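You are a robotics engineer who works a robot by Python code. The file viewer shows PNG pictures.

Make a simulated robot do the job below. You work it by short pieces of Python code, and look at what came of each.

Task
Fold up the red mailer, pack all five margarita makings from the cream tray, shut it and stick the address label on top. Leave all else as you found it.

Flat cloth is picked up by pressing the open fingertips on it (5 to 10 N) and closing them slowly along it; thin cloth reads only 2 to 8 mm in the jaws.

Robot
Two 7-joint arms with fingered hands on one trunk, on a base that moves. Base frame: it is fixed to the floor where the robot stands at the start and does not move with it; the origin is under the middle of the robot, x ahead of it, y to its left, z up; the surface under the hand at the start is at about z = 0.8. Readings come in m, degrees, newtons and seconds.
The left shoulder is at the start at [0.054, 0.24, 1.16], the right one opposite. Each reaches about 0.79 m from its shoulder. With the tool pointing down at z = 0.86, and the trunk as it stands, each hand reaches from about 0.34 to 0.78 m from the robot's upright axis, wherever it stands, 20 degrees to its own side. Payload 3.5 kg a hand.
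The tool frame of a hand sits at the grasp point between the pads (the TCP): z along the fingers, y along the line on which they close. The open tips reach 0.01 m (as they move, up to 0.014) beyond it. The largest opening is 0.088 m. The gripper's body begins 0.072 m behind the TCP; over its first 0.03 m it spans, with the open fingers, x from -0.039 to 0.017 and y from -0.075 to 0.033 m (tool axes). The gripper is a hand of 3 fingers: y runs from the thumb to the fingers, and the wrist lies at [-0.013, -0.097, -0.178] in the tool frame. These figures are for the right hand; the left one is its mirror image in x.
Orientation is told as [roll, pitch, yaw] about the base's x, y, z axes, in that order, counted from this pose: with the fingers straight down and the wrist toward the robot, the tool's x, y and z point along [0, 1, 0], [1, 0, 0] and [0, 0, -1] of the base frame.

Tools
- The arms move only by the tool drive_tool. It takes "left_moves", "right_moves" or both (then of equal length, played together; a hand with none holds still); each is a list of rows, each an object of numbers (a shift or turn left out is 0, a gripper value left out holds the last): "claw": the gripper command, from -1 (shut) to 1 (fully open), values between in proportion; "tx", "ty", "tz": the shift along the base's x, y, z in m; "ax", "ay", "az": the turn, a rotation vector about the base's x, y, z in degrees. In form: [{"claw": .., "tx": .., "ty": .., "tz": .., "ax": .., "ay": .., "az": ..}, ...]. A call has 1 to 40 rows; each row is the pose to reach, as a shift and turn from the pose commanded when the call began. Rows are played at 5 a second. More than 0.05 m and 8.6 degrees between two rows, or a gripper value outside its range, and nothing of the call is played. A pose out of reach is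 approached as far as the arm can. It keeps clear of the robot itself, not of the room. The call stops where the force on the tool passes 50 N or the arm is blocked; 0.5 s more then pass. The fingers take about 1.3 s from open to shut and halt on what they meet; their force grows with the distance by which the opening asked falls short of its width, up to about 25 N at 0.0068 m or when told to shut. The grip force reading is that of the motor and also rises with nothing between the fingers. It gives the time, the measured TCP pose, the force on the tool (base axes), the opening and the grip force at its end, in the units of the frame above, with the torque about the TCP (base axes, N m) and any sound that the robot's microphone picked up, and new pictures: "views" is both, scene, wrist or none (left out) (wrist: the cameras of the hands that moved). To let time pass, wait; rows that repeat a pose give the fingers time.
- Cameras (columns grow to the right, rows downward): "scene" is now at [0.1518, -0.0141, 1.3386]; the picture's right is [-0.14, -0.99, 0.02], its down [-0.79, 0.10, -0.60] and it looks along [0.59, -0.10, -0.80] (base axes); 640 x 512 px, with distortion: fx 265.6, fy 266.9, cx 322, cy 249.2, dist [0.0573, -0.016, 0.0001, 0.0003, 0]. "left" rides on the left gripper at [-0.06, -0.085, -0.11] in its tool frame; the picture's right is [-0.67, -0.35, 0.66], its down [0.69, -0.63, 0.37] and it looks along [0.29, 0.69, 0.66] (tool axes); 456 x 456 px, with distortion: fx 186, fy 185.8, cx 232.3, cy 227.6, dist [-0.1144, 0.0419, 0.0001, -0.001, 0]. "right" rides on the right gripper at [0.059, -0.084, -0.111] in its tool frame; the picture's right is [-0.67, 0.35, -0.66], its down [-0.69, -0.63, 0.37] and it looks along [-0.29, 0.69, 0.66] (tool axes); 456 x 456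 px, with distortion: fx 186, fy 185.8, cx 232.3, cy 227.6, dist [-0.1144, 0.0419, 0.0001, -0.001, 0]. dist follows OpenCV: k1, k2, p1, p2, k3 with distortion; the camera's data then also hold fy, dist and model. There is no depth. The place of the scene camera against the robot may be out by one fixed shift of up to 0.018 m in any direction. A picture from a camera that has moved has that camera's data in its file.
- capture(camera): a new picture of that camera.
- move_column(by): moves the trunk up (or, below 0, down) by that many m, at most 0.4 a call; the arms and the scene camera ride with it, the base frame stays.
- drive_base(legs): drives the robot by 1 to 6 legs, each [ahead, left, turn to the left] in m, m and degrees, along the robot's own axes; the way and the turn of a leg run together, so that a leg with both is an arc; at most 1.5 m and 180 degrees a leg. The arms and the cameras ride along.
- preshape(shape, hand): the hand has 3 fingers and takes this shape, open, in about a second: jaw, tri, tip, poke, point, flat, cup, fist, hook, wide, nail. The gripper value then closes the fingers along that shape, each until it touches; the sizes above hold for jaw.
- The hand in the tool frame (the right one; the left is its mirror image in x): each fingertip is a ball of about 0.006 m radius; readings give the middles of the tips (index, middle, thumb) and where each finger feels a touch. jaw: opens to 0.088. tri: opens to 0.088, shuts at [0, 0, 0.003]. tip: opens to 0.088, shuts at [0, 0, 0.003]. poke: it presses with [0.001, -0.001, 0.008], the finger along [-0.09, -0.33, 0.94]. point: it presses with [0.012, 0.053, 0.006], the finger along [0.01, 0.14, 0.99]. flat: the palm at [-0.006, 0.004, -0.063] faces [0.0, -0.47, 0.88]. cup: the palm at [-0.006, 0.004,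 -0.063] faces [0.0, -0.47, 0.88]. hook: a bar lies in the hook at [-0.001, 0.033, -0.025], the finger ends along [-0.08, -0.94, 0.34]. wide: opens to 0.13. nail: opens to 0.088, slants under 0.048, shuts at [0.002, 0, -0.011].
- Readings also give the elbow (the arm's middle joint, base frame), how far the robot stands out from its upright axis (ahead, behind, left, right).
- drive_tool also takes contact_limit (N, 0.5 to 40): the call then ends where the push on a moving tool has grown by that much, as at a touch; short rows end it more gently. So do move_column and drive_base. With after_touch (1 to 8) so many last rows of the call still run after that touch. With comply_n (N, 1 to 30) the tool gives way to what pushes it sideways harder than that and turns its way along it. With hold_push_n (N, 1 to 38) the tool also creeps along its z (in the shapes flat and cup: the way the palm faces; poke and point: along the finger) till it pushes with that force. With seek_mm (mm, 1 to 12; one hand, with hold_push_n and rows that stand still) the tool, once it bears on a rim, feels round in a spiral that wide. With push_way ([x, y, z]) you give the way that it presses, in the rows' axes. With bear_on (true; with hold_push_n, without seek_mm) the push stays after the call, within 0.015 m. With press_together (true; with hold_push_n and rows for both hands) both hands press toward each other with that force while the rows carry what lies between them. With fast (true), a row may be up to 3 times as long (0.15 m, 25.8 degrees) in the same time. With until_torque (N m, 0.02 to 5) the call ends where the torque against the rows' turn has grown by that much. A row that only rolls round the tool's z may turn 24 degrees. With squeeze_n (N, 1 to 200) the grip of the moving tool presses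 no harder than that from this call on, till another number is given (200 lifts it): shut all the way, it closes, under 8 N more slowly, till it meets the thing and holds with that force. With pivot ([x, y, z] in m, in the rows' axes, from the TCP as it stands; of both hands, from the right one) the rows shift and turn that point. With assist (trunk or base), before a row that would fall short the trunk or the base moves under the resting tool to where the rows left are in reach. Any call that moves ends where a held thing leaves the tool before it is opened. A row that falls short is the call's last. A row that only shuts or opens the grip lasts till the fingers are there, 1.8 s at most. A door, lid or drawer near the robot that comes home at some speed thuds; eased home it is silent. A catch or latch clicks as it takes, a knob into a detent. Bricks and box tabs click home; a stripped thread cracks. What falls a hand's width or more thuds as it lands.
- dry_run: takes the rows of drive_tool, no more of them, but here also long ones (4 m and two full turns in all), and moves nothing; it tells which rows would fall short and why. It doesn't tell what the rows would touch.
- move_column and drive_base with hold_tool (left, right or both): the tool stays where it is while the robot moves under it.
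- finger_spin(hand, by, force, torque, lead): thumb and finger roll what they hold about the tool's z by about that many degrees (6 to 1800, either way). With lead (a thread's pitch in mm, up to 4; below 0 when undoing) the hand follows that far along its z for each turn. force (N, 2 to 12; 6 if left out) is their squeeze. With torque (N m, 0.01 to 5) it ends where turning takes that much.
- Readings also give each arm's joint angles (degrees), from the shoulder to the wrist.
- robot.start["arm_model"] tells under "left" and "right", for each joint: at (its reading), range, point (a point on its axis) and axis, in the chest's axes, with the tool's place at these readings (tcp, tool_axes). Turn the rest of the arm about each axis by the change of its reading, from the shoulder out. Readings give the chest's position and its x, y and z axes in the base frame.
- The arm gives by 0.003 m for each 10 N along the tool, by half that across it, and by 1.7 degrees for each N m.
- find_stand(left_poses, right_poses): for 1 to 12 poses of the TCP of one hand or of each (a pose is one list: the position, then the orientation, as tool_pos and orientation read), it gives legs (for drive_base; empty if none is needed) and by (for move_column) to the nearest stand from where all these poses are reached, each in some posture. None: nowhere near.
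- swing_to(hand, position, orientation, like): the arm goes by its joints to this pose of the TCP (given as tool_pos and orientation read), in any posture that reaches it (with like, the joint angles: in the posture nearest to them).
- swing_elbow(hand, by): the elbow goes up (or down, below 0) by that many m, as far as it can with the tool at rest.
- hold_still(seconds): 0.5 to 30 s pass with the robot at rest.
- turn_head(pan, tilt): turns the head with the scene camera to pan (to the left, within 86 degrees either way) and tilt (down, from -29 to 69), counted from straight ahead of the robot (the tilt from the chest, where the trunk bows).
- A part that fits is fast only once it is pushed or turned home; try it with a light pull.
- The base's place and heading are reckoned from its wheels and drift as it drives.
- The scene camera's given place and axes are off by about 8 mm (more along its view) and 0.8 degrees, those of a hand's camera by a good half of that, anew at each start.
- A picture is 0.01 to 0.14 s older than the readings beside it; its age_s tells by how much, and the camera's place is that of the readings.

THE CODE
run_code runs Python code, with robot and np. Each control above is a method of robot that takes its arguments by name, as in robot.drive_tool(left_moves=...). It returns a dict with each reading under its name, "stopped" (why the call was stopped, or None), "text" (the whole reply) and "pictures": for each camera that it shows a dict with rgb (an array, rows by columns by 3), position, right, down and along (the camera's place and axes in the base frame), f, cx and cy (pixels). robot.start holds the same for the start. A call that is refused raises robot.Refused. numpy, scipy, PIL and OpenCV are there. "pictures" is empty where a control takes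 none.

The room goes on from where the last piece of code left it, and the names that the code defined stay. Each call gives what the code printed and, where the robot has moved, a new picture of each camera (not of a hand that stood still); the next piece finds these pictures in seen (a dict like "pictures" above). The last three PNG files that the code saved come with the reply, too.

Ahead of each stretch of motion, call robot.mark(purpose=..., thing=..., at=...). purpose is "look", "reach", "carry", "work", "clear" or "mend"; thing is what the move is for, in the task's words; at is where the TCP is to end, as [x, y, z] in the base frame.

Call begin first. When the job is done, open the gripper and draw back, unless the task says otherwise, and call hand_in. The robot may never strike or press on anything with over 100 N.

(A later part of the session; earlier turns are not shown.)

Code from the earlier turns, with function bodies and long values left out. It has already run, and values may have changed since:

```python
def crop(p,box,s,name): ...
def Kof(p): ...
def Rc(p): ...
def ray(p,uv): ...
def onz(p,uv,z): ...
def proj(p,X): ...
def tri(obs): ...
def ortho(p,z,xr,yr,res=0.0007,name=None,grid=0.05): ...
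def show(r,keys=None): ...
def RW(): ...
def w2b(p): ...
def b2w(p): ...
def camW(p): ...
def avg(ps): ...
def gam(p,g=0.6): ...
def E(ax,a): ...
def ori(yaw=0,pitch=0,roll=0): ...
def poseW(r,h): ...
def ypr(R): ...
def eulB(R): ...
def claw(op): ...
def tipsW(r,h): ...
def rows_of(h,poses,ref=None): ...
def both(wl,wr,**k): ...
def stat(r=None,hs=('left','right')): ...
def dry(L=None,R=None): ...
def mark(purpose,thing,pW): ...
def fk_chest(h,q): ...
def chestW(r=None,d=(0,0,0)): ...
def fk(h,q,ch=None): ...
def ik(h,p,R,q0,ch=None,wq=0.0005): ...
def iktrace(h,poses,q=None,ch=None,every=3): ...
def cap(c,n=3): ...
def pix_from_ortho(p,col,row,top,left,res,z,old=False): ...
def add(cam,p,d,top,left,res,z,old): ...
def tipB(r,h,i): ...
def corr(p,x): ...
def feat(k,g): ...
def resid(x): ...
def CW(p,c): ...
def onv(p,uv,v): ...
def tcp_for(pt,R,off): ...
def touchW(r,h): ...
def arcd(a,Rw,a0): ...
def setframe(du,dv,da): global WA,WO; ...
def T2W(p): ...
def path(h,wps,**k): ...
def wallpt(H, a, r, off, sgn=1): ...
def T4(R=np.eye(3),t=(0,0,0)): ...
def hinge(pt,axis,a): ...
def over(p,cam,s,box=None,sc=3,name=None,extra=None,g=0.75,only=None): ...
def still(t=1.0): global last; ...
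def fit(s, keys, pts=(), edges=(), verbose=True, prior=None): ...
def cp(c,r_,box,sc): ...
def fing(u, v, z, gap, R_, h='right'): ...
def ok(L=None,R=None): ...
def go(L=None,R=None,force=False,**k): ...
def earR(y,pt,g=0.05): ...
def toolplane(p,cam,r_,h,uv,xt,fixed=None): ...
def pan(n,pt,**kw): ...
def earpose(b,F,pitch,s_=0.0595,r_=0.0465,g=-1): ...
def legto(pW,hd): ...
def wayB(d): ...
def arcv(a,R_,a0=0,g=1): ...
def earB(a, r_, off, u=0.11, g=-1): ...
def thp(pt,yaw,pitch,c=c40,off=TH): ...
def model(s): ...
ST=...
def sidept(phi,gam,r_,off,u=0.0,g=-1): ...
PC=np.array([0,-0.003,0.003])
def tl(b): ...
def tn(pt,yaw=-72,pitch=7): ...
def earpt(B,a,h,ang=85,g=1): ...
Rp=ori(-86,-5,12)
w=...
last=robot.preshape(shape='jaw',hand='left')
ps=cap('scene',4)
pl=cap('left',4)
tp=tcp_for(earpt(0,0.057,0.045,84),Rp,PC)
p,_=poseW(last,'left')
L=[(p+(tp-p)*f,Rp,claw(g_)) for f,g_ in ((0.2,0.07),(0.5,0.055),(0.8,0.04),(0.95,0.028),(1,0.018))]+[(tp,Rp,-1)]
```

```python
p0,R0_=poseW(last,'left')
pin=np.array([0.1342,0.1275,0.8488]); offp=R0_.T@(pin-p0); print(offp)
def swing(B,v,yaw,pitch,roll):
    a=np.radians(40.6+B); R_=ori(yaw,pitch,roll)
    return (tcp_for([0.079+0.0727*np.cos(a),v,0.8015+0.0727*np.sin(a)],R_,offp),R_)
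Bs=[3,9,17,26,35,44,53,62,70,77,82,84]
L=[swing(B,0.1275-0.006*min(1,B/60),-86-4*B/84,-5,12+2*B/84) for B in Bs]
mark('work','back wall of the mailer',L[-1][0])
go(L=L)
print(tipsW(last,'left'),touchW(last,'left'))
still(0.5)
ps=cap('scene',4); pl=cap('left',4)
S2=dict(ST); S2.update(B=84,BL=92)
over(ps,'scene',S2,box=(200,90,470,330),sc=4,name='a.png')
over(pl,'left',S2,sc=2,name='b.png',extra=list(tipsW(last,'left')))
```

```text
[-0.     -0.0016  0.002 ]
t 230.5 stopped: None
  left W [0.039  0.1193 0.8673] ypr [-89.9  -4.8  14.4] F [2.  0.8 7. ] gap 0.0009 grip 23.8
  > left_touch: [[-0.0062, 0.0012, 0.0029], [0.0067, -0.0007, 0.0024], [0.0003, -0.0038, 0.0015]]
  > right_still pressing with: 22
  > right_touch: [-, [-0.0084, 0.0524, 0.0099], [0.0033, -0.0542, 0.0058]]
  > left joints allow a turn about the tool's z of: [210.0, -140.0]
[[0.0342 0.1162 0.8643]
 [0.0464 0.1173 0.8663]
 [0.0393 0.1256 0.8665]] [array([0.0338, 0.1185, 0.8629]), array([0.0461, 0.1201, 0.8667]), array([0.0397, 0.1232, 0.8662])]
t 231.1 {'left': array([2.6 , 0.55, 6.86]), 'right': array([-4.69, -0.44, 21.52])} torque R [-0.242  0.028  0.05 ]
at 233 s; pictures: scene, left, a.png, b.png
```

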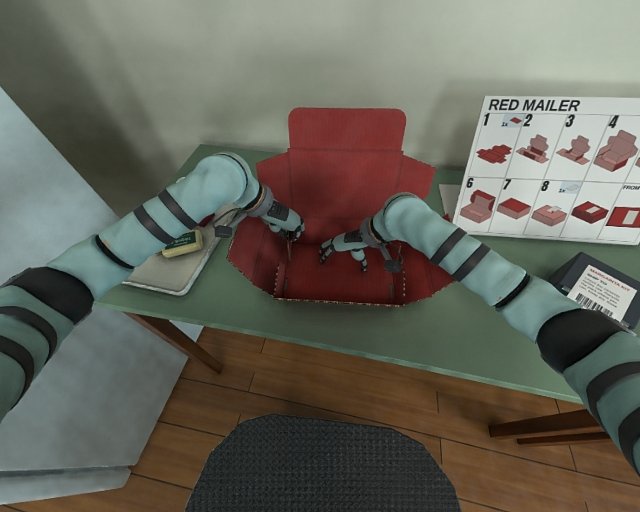

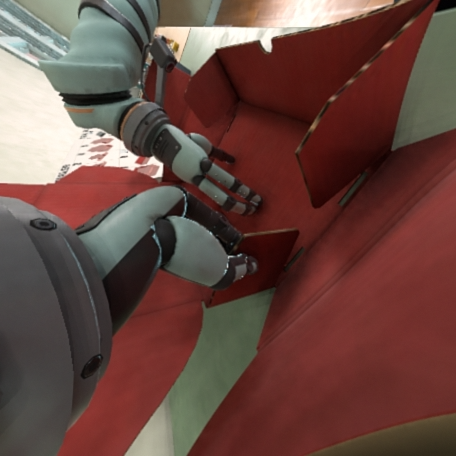

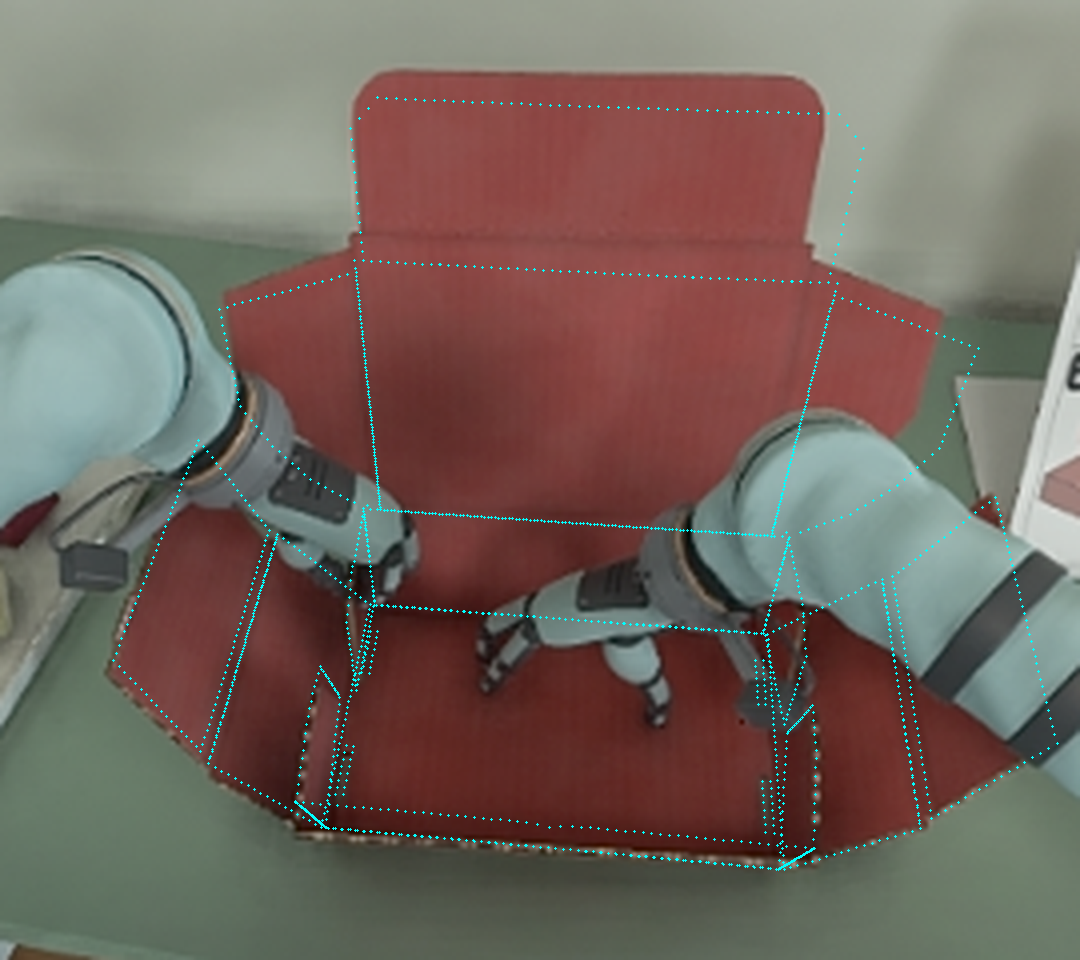

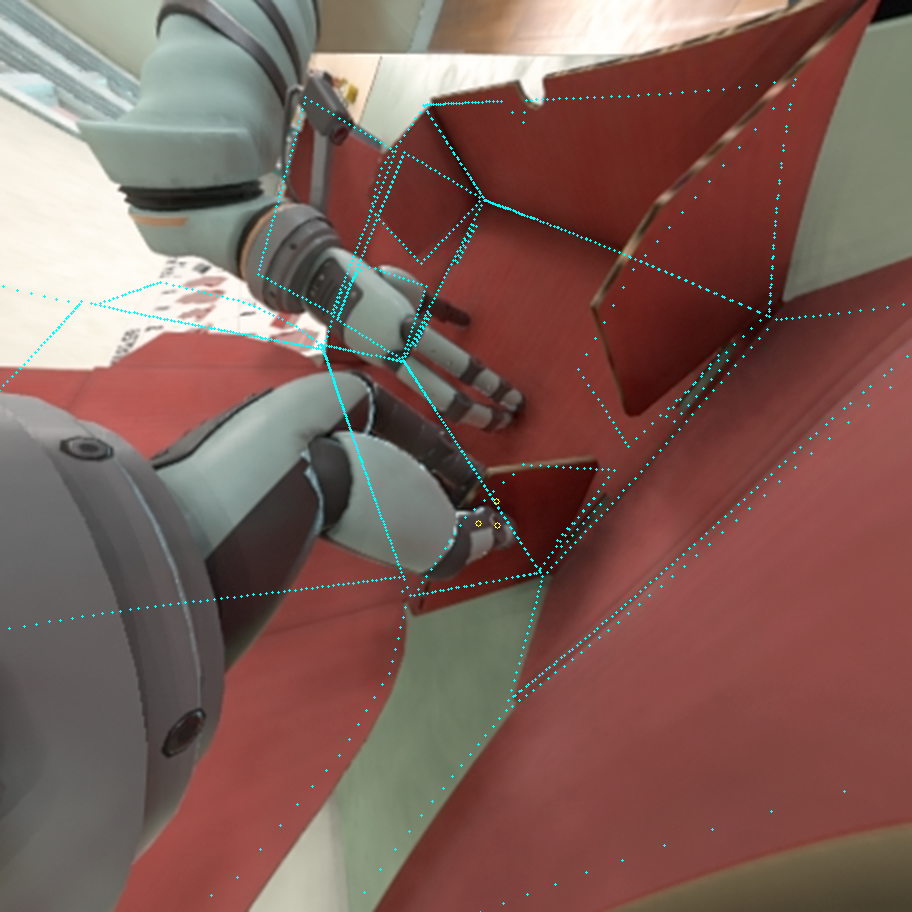

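```python
crop(gam(pl,0.6),(270,0,456,230),5,'a.png')
crop(gam(pl,0.6),(180,180,330,330),6,'b.png')
S2=dict(ST); S2.update(B=78,BL=92)
sb=lambda c,r:(200+c/4,90+r/4)
pts=[(pl,'left','FL',1,(631/2,416/2)),(pl,'left','FL',2,(595/2,303/2)),(pl,'left','FL',0,(783/2,302/2)),(pl,'left','F',1,(429/2,100/2)),(pl,'left','BL',1,(598/2,459/2)),(pl,'left','BL',4,(415/2,613/2)),(pl,'left','BL',0,(541/2,573/2)),
 (ps,'scene','lid',2,sb(350,235)),(ps,'scene','lid',1,sb(813,244)),(ps,'scene','dR',5,sb(942,312)),(ps,'scene','dL',5,sb(222,293)),(ps,'scene','F',5,sb(293,836)),(ps,'scene','F',1,sb(815,866))]
S3=fit(S2,['F','FL','B','BL','lid','u','v','a'],pts=pts)
```

```text
{'F': 63.9219, 'FL': 91.097, 'B': 74.9259, 'BL': 96.6111, 'lid': 1.0777, 'u': -0.001, 'v': 0.0025, 'a': 1.9233} res [-1.3  1.8 -0.1 -0.1 -1.8 -2.3  1.1 -1.6  0.2 -0.3  0.4  0.5  2.2  0.8  0.1 -0.2 -0.5  0.6  1.1 -0.5 -1.1 -1.1 -0.6 -0.7 -0.2 -0.2]
at 233 s; pictures: a.png, b.png
```

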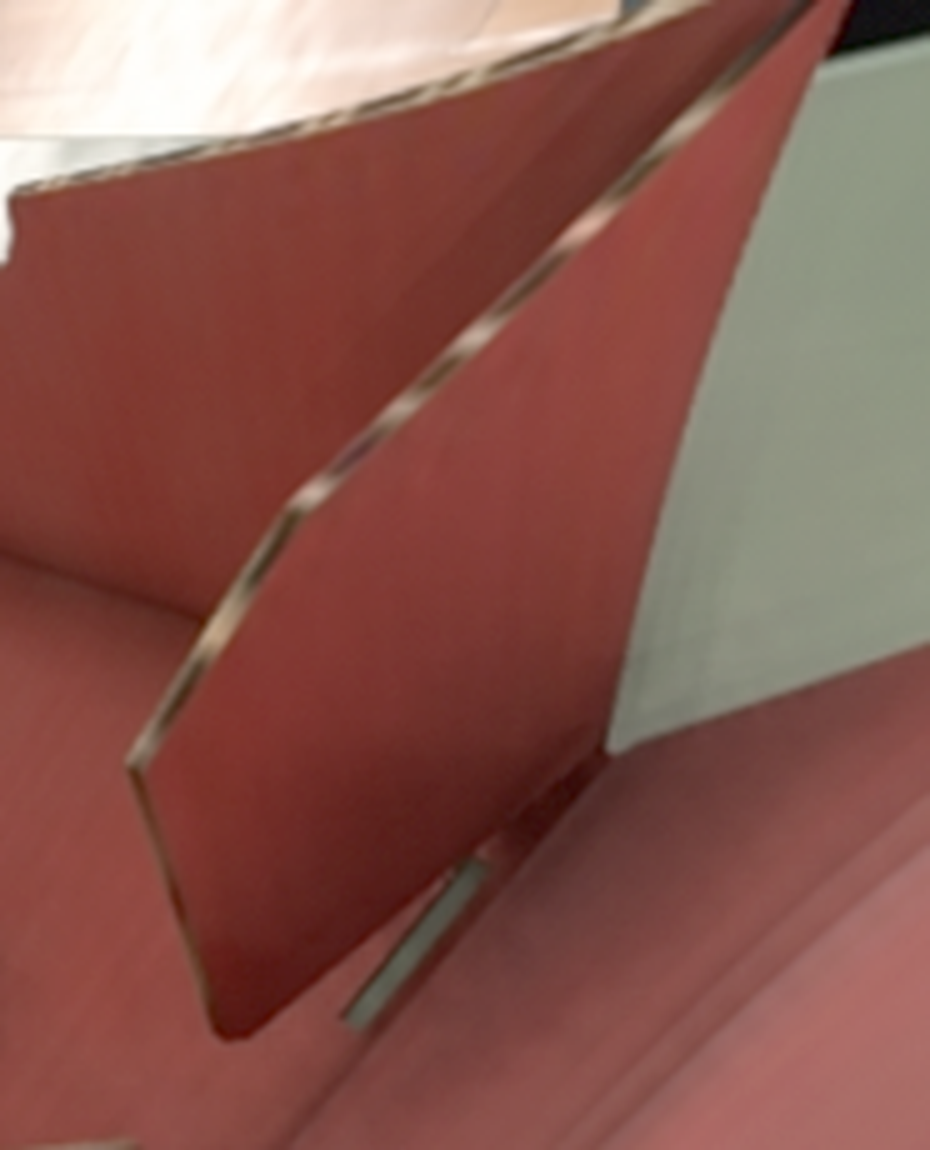

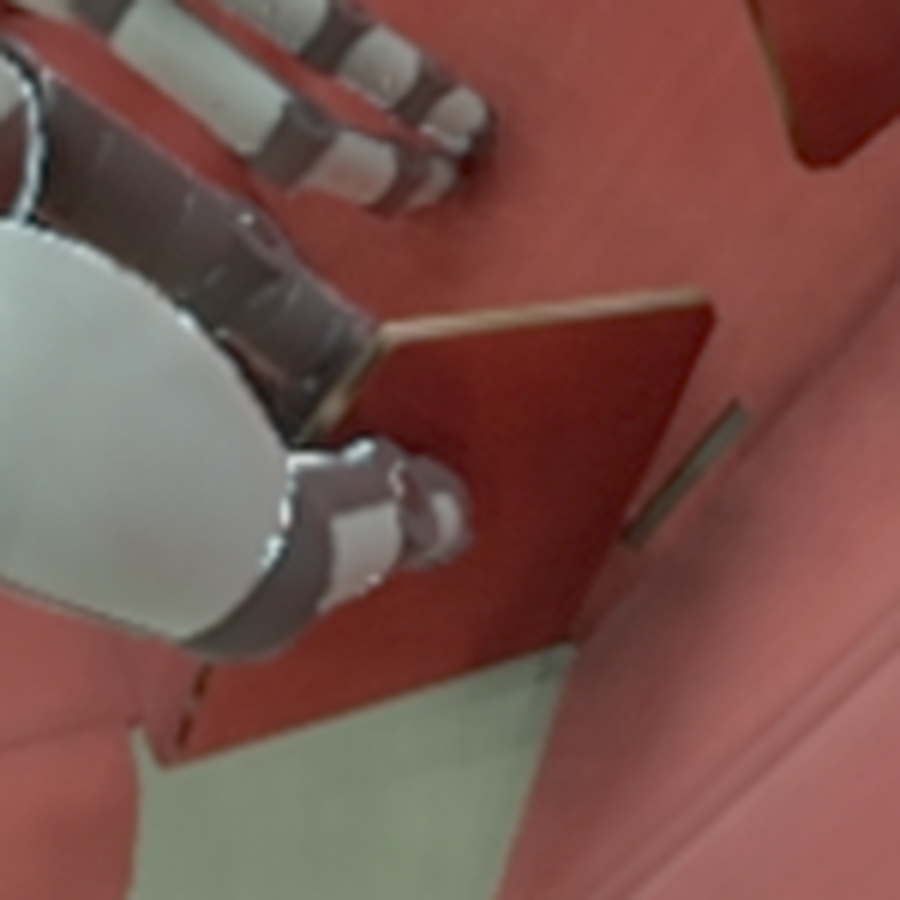

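```python
setframe(-0.001,0.0025,1.92)
ST.update(F=64,FL=91,B=75,BL=96,lid=1)
p0,R0_=poseW(last,'left'); pin=p0+R0_@offp; print(pin,ypr(R0_))
rad=np.hypot(pin[0]-0.079,pin[2]-0.8015); a0=np.degrees(np.arctan2(pin[2]-0.8015,pin[0]-0.079)); print(rad,a0)
y0,pt0,r0=ypr(R0_)
def swing2(d):
    a=np.radians(a0+d); R_=ori(y0,pt0,r0)
    return (tcp_for([0.079+rad*np.cos(a),pin[1],0.8015+rad*np.sin(a)],R_,offp),R_)
L=[swing2(d) for d in (3,7,11,14,15.5)]
mark('work','back wall of the mailer',L[-1][0])
go(L=L)
still(0.5); print(tipsW(last,'left'))
ps=cap('scene',4); pl=cap('left',4)
S2=dict(ST); S2.update(B=90)
over(ps,'scene',S2,box=(200,90,470,330),sc=4,name='a.png')
over(pl,'left',S2,sc=2,name='b.png',extra=list(tipsW(last,'left')))
```

```text
frame [0.5404 0.1557 0.    ] -0.8161442167613435
[0.0444 0.1171 0.8654] [-91.7839  -4.7     14.3   ]
0.07265128133878196 118.40741159793129
t 235.2 stopped: None
  left W [0.0284 0.1171 0.8548] ypr [-92.1  -4.7  14.4] F [2.4 0.2 5.5] gap 0.0002 grip 23.9
  > left_touch: [[-0.0051, 0.0011, 0.0036], [0.0103, -0.0009, 0.0026], [0.0001, -0.0021, 0.0012]]
  > right_still pressing with: 22
  > right_touch: [-, [-0.0076, 0.0523, 0.009], [0.0038, -0.054, 0.006]]
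  > left joints allow a turn about the tool's z of: [210.0, -130.0]
t 235.8 {'left': array([2.22, 0.49, 5.61]), 'right': array([-4.37, -0.1 , 21.63])} torque R [-0.131  0.048 -0.02 ]
[[0.0252 0.1135 0.8507]
 [0.0394 0.1139 0.8555]
 [0.0277 0.1236 0.8543]]
at 238 s; pictures: scene, left, a.png, b.png
```

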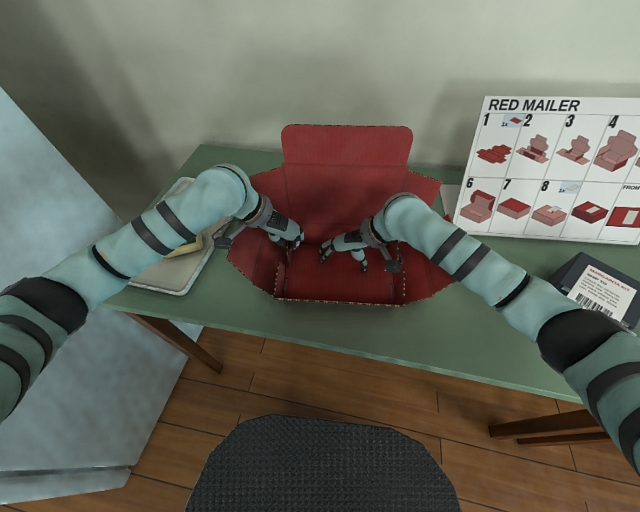

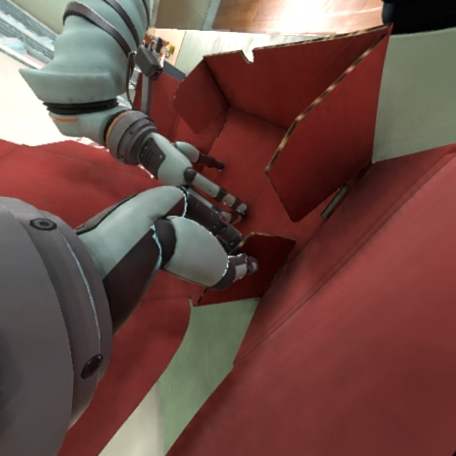

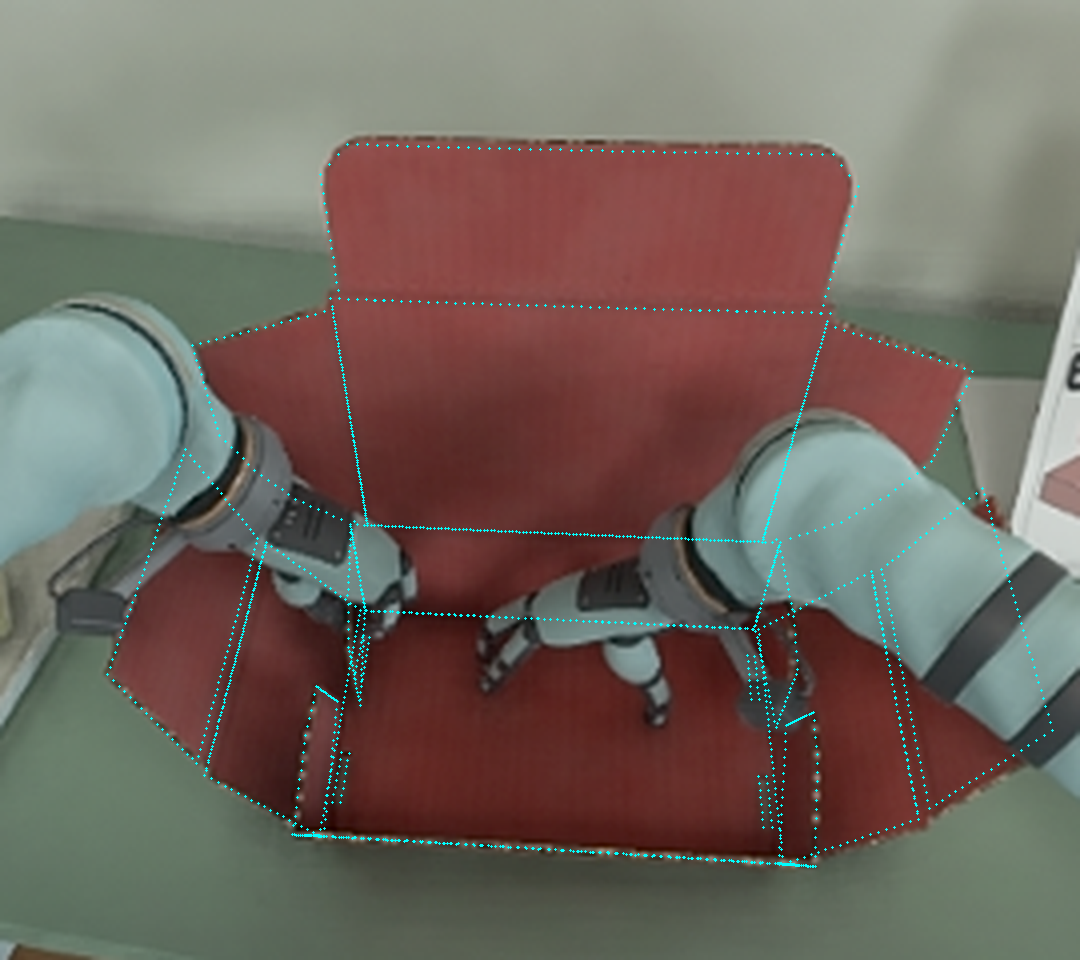

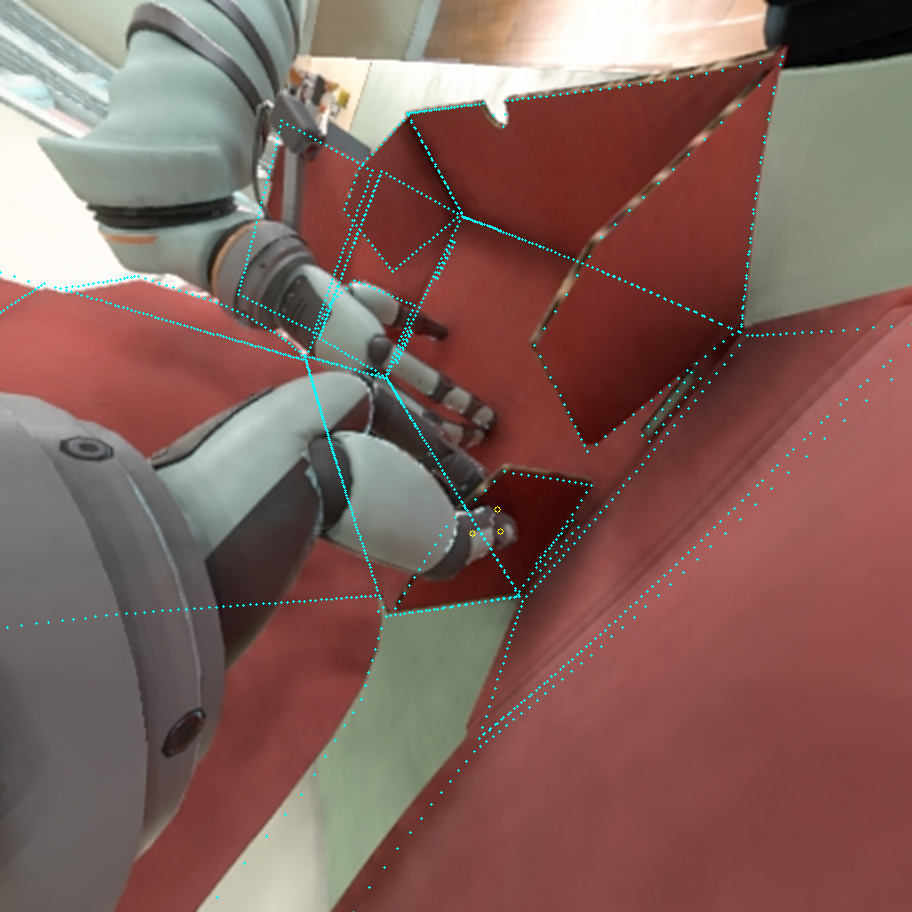

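```python
p0,R0_=poseW(last,'left')
L=[(p0+np.array([-0.0012,0,-0.001]),R0_)]*5
mark('work','hold the mailer by its back-left ear',L[-1][0])
go(L=L,hold_push_n=13,push_way=[0,0,-1],bear_on=True)
print(tipsW(last,'left')); stat(hs=('right',))
ps=cap('scene',4); pl=cap('left',4)
S2=dict(ST); S2.update(B=91,lid=0); ST=S2
over(ps,'scene',S2,box=(200,90,470,330),sc=4,name='a.png')
over(pl,'left',S2,sc=2,name='b.png',extra=list(tipsW(last,'left')))
```

```text
t 239.7 stopped: None
  left W [0.0264 0.1156 0.8526] ypr [-91.9  -4.7  14.6] F [ 0.8  0.1 12.5] gap 0.0002 grip 23.6
  > left_mean force: [0.81, 1.11, 10.83]
  > left_still pressing with: 13
  > left_touch: [[-0.005, 0.0008, 0.0028], [0.0097, -0.0007, 0.0016], [-0.0004, -0.0024, 0.0011]]
  > right_mean force: [-3.92, -0.29, 21.09]
  > right_still pressing with: 22
  > right_touch: [-, [-0.0075, 0.0515, 0.0101], [0.0034, -0.0543, 0.0062]]
  > left joints allow a turn about the tool's z of: [210.0, -130.0]
[[0.0234 0.1119 0.8491]
 [0.0365 0.1115 0.8528]
 [0.0271 0.1214 0.8509]]
t 239.7 stopped: None
  right W [ 0.0147 -0.0102  0.8112] ypr [78.1  1.8 -0.3] F [-4.3  0.5 20.8] gap 0.0771 grip 0.0
  > left_mean force: [0.81, 1.11, 10.83]
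  > left_still pressing with: 13
  > left_touch: [[-0.005, 0.0008, 0.0028], [0.0097, -0.0007, 0.0016], [-0.0004, -0.0024, 0.0011]]
  > right_mean force: [-3.92, -0.29, 21.09]
  > right_still pressing with: 22
  > right_touch: [-, [-0.0075, 0.0515, 0.0101], [0.0034, -0.0543, 0.0062]]
  > left joints allow a turn about the tool's z of: [210.0, -130.0]
at 242 s; pictures: scene, a.png, b.png
```

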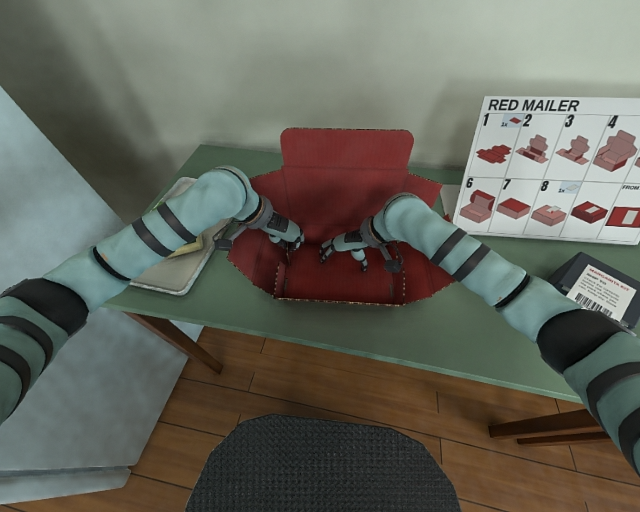

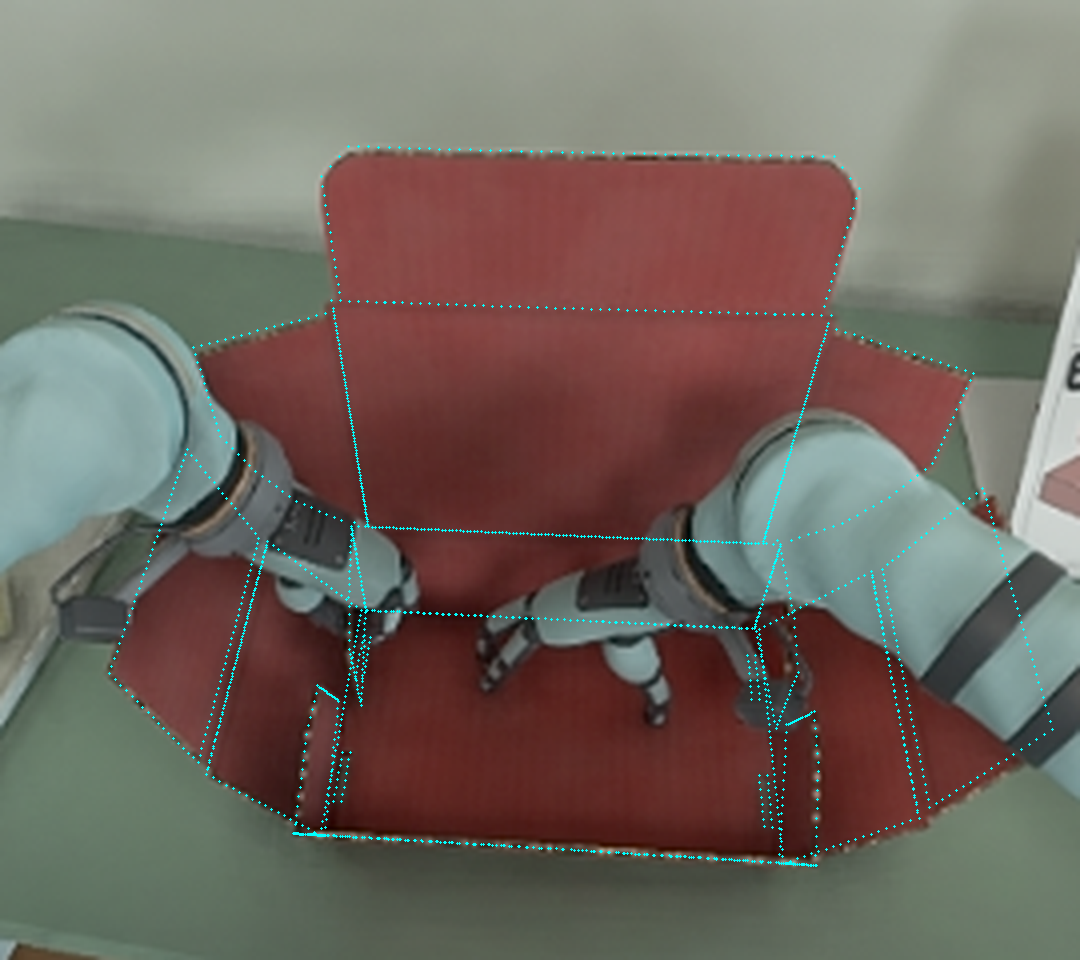

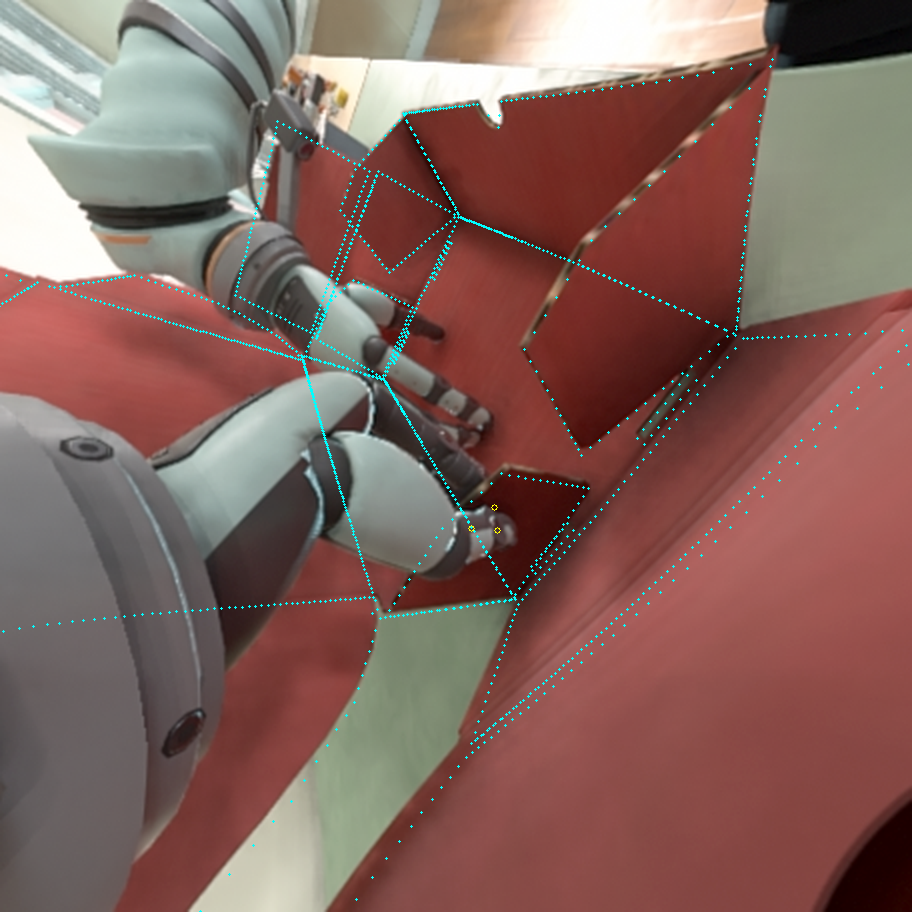

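```python
def fpt(phi,gam,r_,u,yaw,g=-1):
    sl=abs(np.sin(np.radians(phi+gam)))
    return sidept(phi,gam,r_,0.0075+0.007*sl*abs(np.cos(np.radians(yaw))),u,g)
def byf(pf,yaw,pitch,sep=0.1,roll=0,g=-1):   # pose from the point between the two fingertips
    R_=ori(yaw,pitch,roll); return (tcp_for(pf,R_,[0.002*g,sep/2,0.0025]),R_,claw(sep-0.012))
def byft(pf,pt,g=-1,roll=0):
    d=np.array(pf)-np.array(pt); sep=np.linalg.norm(d)
    return byf(pf,np.degrees(np.arctan2(d[1],d[0])),np.degrees(np.arcsin(d[2]/sep)),sep,roll,g)
def thumb_of(w): return w[0]+w[1]@np.array([0,-((w[2]+1)/2*0.088+0.012)/2,0.001])
def show(ws):
    for w in ws: print(np.array(w[0]).round(3),ypr(w[1]).round(0),'claw',round(w[2],2),'thumb',thumb_of(w).round(3))
appr=[(np.array([0.010,-0.012,0.86]),ori(76,3),1),(np.array([-0.012,-0.05,0.93]),ori(68,10),1),(np.array([-0.04,-0.16,0.965]),ori(55,24),1),
      byf((-0.035,-0.236,0.962),48,33),byf((-0.035,-0.240,0.925),46,35)]
ph1=[byf((-0.035,-0.226,0.919),45,35)]
for a,g_,yaw,pt in ((58,28,42,36),(68,37,36,38),(78,44,28,40),(85,48,18,41),(89,52,10,41)):
    ph1.append(byf(fpt(a,g_,0.053,-0.035-0.008*(a-58)/31,yaw),yaw,pt))
ph1.append(byft(fpt(90,57,0.053,-0.03,15),(-0.0885,-0.106,0.866)))
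show(appr+ph1)
Ra=path('right',appr+ph1,step=0.035); print(len(Ra)); ok(R=Ra)
iktrace('right',Ra,every=2)
```

```text
[ 0.01  -0.012  0.86 ] [76.  3.  0.] claw 1 thumb [-0.002 -0.06   0.856]
[-0.012 -0.05   0.93 ] [68. 10. -0.] claw 1 thumb [-0.03  -0.095  0.92 ]
[-0.04  -0.16   0.965] [55. 24.  0.] claw 1 thumb [-0.066 -0.197  0.944]
[-0.065 -0.267  0.937] [48. 33. -0.] claw 1.0 thumb [-0.093 -0.298  0.909]
[-0.066 -0.269  0.898] [46. 35. -0.] claw 1.0 thumb [-0.094 -0.298  0.869]
[-0.066 -0.255  0.892] [45. 35.  0.] claw 1.0 thumb [-0.095 -0.283  0.863]
[-0.067 -0.213  0.9  ] [42. 36.  0.] claw 1.0 thumb [-0.097 -0.24   0.87 ]
[-0.072 -0.177  0.907] [36. 38. -0.] claw 1.0 thumb [-0.103 -0.2    0.876]
[-0.076 -0.141  0.907] [28. 40.  0.] claw 1.0 thumb [-0.11  -0.159  0.874]
[-0.08  -0.114  0.903] [18. 41. -0.] claw 1.0 thumb [-0.115 -0.125  0.87 ]
[-0.082 -0.096  0.898] [10. 41.  0.] claw 1.0 thumb [-0.119 -0.102  0.865]
[-0.062 -0.094  0.897] [20. 43.  0.] claw 0.68 thumb [-0.09  -0.104  0.867]
21
   right 0 [ 0.013 -0.011  0.832] [ 52.  27. -45.  84.  91. -74. -11.] err 0.0 0.0 elbow [-0.2  -0.32  0.99]
   right 2 [ 0.001 -0.024  0.898] [ 52.  34. -41.  98.  91. -76.   2.] err 0.0 0.0 elbow [-0.2  -0.35  1.  ]
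   right 4 [-0.018 -0.067  0.941] [ 45.  43. -34. 112.  90. -72.   9.] err 0.0 0.0 elbow [-0.24 -0.4   1.  ]
   right 6 [-0.034 -0.133  0.962] [ 31.  52. -21. 121.  91. -64.   6.] err 0.0 0.0 elbow [-0.31 -0.45  1.  ]
   right 8 [-0.051 -0.206  0.961] [ 14.  55.  -5. 123.  99. -57.  -8.] err 0.0 0.0 elbow [-0.38 -0.48  0.99]
   right 10 [-0.065 -0.266  0.939] [  0.  50.   7. 120. 109. -57. -26.] err 0.0 0.0 elbow [-0.45 -0.47  0.97]
   right 12 [-0.067 -0.247  0.893] [ -3.  40.   4. 119. 100. -52. -32.] err 0.0 0.0 elbow [-0.47 -0.43  0.93]
   right 14 [-0.071 -0.181  0.907] [ -4.  25.  -0. 130.  71. -54. -13.] err 0.0 0.0 elbow [-0.48 -0.36  0.89]
   right 16 [-0.079 -0.125  0.905] [-11.  -1. -10. 136.  39. -53. -11.] err 0.0 0.0 elbow [-0.51 -0.22  0.86]
   right 18 [-0.081 -0.095  0.898] [-20. -16. -19. 134.  17. -42. -16.] err 0.0 0.0 elbow [-0.54 -0.13  0.89]
   right 20 [-0.062 -0.094  0.897] [-11.  -6. -14. 131.  30. -44. -14.] err 0.0 0.0 elbow [-0.51 -0.19  0.87]
at 244 s; pictures: scene
```

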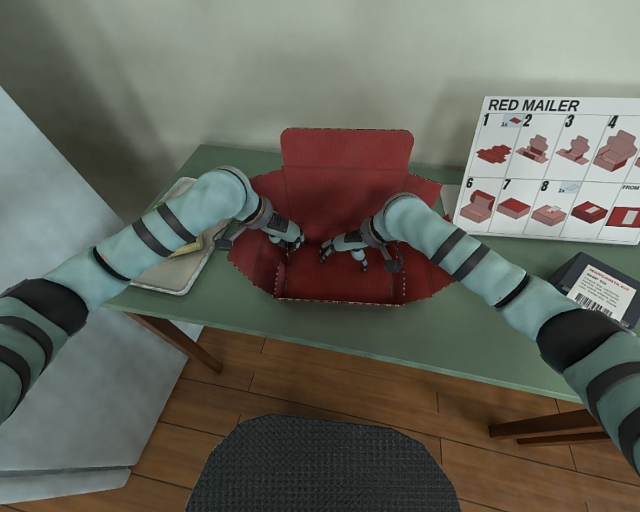

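```python
dz=np.array([0,0,0.008])
Ra=[(q[0]+dz,q[1],q[2]) for q in path('right',appr,step=0.04)]
print(len(Ra))
mark('reach','right side wall of the mailer',appr[-1][0])
go(R=Ra); stat(hs=('left',)); print(tipsW(last,'right'))
ps=cap('scene',4); pl=cap('left',4); pr=cap('right',4)
over(ps,'scene',ST,box=(200,90,470,330),sc=4,name='a.png')
over(pl,'left',ST,sc=2,name='b.png')
over(pr,'right',ST,sc=2,name='c.png',extra=list(tipsW(last,'right')))
```

```text
12
t 247.3 stopped: None
  right W [-0.0652 -0.2715  0.8973] ypr [46.  35.1  0.1] F [-0.4  1.   1.1] gap 0.0866 grip 0.0
  > left_still pressing with: 13
  > left_touch: [[-0.0058, 0.0011, 0.0035], [0.0095, -0.0006, 0.0029], [-0.0001, -0.0026, 0.0011]]
  > right joints allow a turn about the tool's z of: [120.0, -220.0]
t 247.3 stopped: None
  left W [0.0265 0.1151 0.8519] ypr [-92.   -4.8  14.3] F [-1.4  1.8 13.1] gap 0.0004 grip 24.2
  > left_still pressing with: 13
  > left_touch: [[-0.0058, 0.0011, 0.0035], [0.0095, -0.0006, 0.0029], [-0.0001, -0.0026, 0.0011]]
  > right joints allow a turn about the tool's z of: [120.0, -220.0]
[[-0.04   -0.2379  0.924 ]
 [-0.0293 -0.247   0.924 ]
 [-0.093  -0.3008  0.867 ]]
at 247 s; pictures: scene, right, a.png, b.png, c.png
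```

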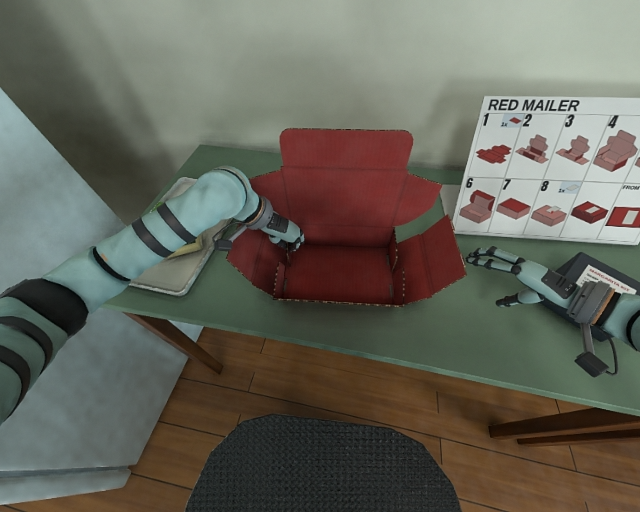

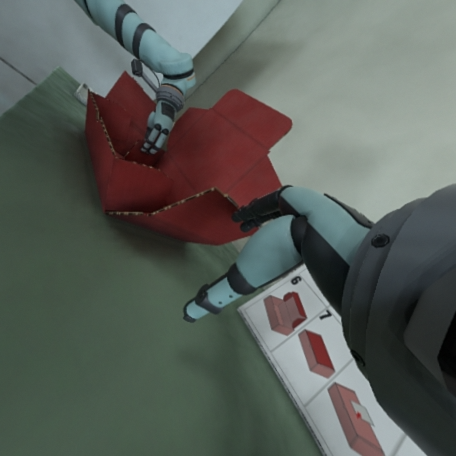

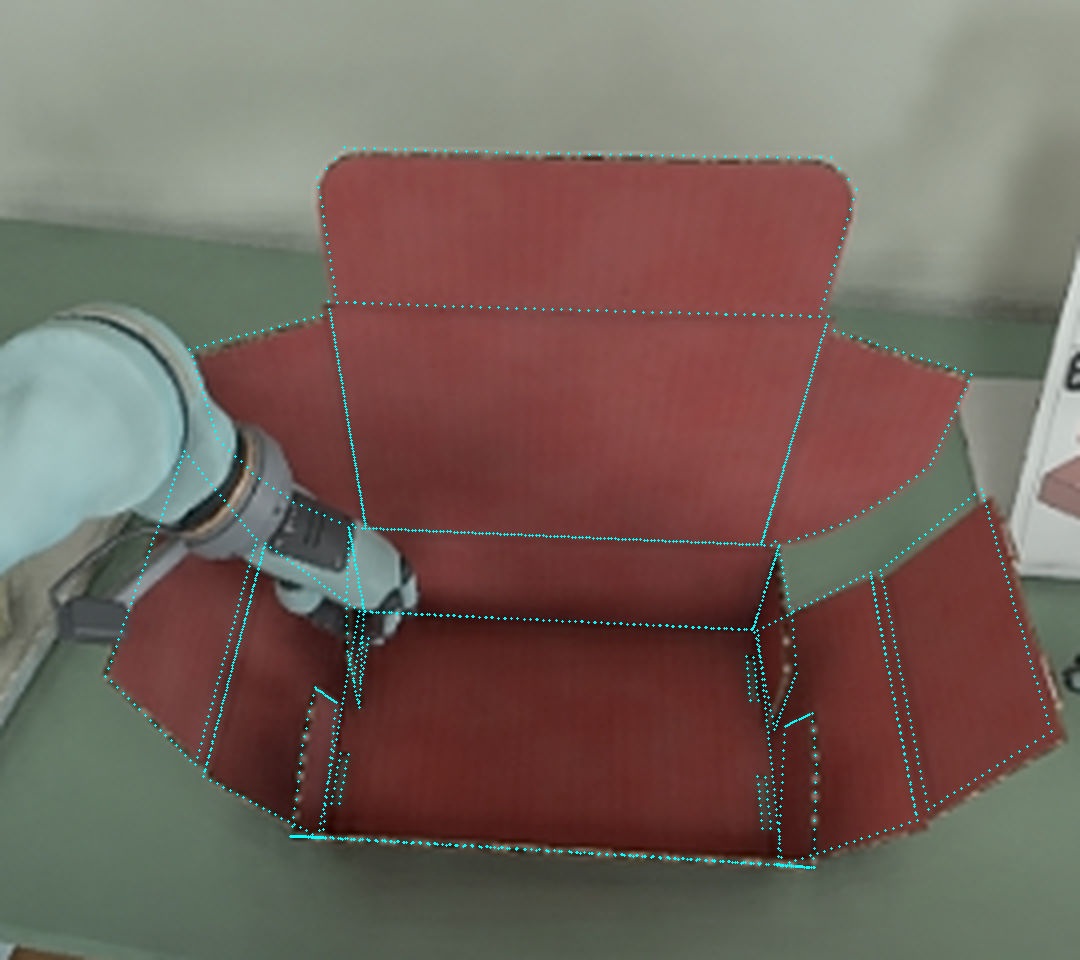

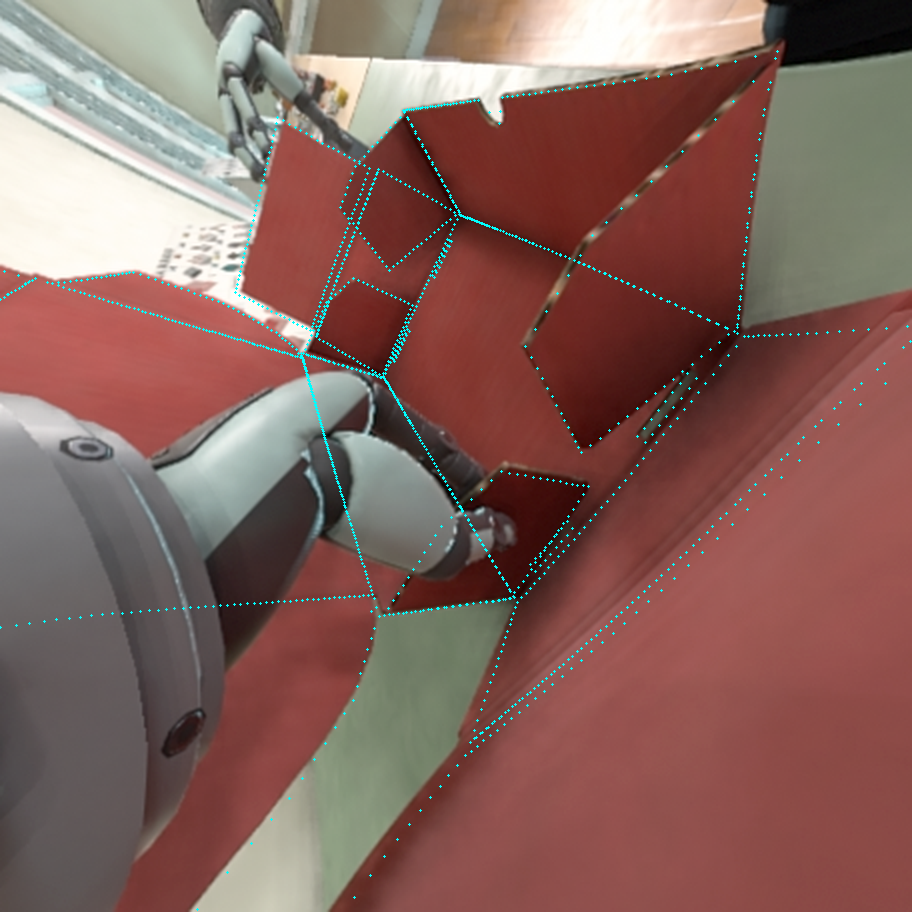

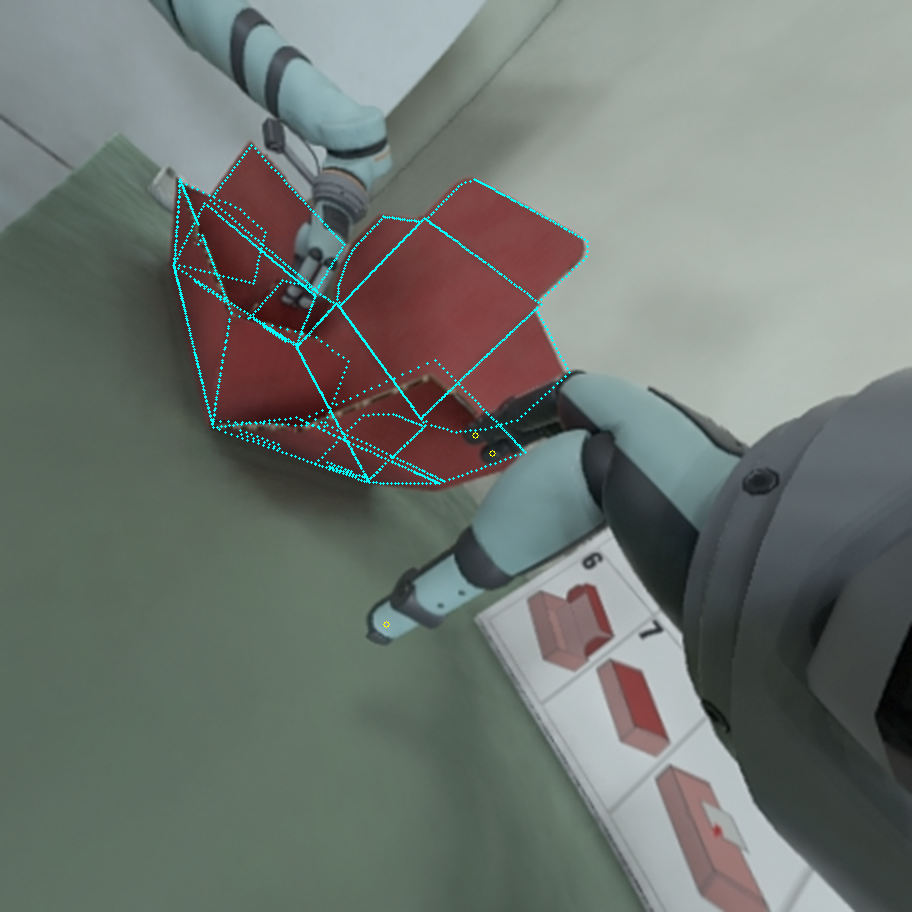

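```python
ph1=[byf((-0.035,-0.226,0.916),45,35)]
for a,g_,u_,yaw,pt in ((56,26,-0.037,42,36),(66,35,-0.041,37,38),(76,42,-0.046,30,40),(84,47,-0.051,21,41),(89,51,-0.052,11,42)):
    ph1.append(byf(fpt(a,g_,0.053,u_,yaw),yaw,pt))
show(ph1)
Ra=path('right',ph1,step=0.018,astep=5); print(len(Ra))
mark('work','right side wall of the mailer',ph1[-1][0])
go(R=Ra); still(0.5); stat(hs=('left',)); print(tipsW(last,'right'),touchW(last,'right'))
ps=cap('scene',4); pl=cap('left',4); pr=cap('right',4)
S2=dict(ST); S2.update(SR=89,TR=25.5,IR=25.5,BR=90,FR=92)
over(ps,'scene',S2,box=(200,90,470,330),sc=4,name='a.png')
over(pl,'left',S2,box=(100,0,400,300),sc=3,name='b.png')
over(pr,'right',S2,sc=2,name='c.png',extra=list(tipsW(last,'right')))
```

```text
[-0.066 -0.255  0.889] [45. 35.  0.] claw 1.0 thumb [-0.095 -0.283  0.86 ]
[-0.069 -0.219  0.897] [42. 36.  0.] claw 1.0 thumb [-0.099 -0.246  0.867]
[-0.075 -0.185  0.906] [37. 38.  0.] claw 1.0 thumb [-0.106 -0.208  0.875]
[-0.082 -0.149  0.908] [30. 40.  0.] claw 1.0 thumb [-0.114 -0.168  0.875]
[-0.088 -0.119  0.904] [21. 41. -0.] claw 1.0 thumb [-0.123 -0.132  0.87 ]
[-0.09  -0.097  0.898] [11. 42. -0.] claw 1.0 thumb [-0.126 -0.104  0.864]
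11
t 250.0 stopped: None
  right W [-0.0908 -0.0984  0.8975] ypr [11.1 41.9 -0.1] F [ 0.1 -2.5  1. ] gap 0.0852 grip 0.0
  > left_still pressing with: 13
  > left_touch: [[-0.0046, 0.0003, 0.0025], [0.0097, -0.0018, 0.0029], [0.0001, -0.0025, 0.0012]]
  > right_touch: [[0.008, 0.0481, 0.0037], -, -]
  > right joints allow a turn about the tool's z of: [0.0, -360.0]
t 250.5 {'left': array([-0.73,  0.74, 13.6 ]), 'right': array([ 0.31, -2.27,  1.18])} torque R [ 0.101 -0.059 -0.08 ]
t 250.5 stopped: None
  left W [0.0265 0.1154 0.8518] ypr [-91.9  -4.6  14.3] F [-0.5  1.5 12.4] gap 0.0004 grip 24.7
  > left_mean force: [-0.72, 0.75, 13.6]
  > left_still pressing with: 13
  > left_touch: [[-0.0046, 0.0007, 0.0028], [0.0085, -0.0003, 0.0032], [0.0002, -0.0034, 0.0009]]
  > right_mean force: [0.28, -2.27, 1.18]
  > right_touch: [[0.008, 0.048, 0.0054], -, -]
[[-0.0551 -0.0849  0.9291]
 [-0.0507 -0.0994  0.9292]
 [-0.1264 -0.1056  0.8628]] [array([-0.0536, -0.0828,  0.9257]), None, None]
at 251 s; pictures: scene, right, a.png, b.png, c.png
```

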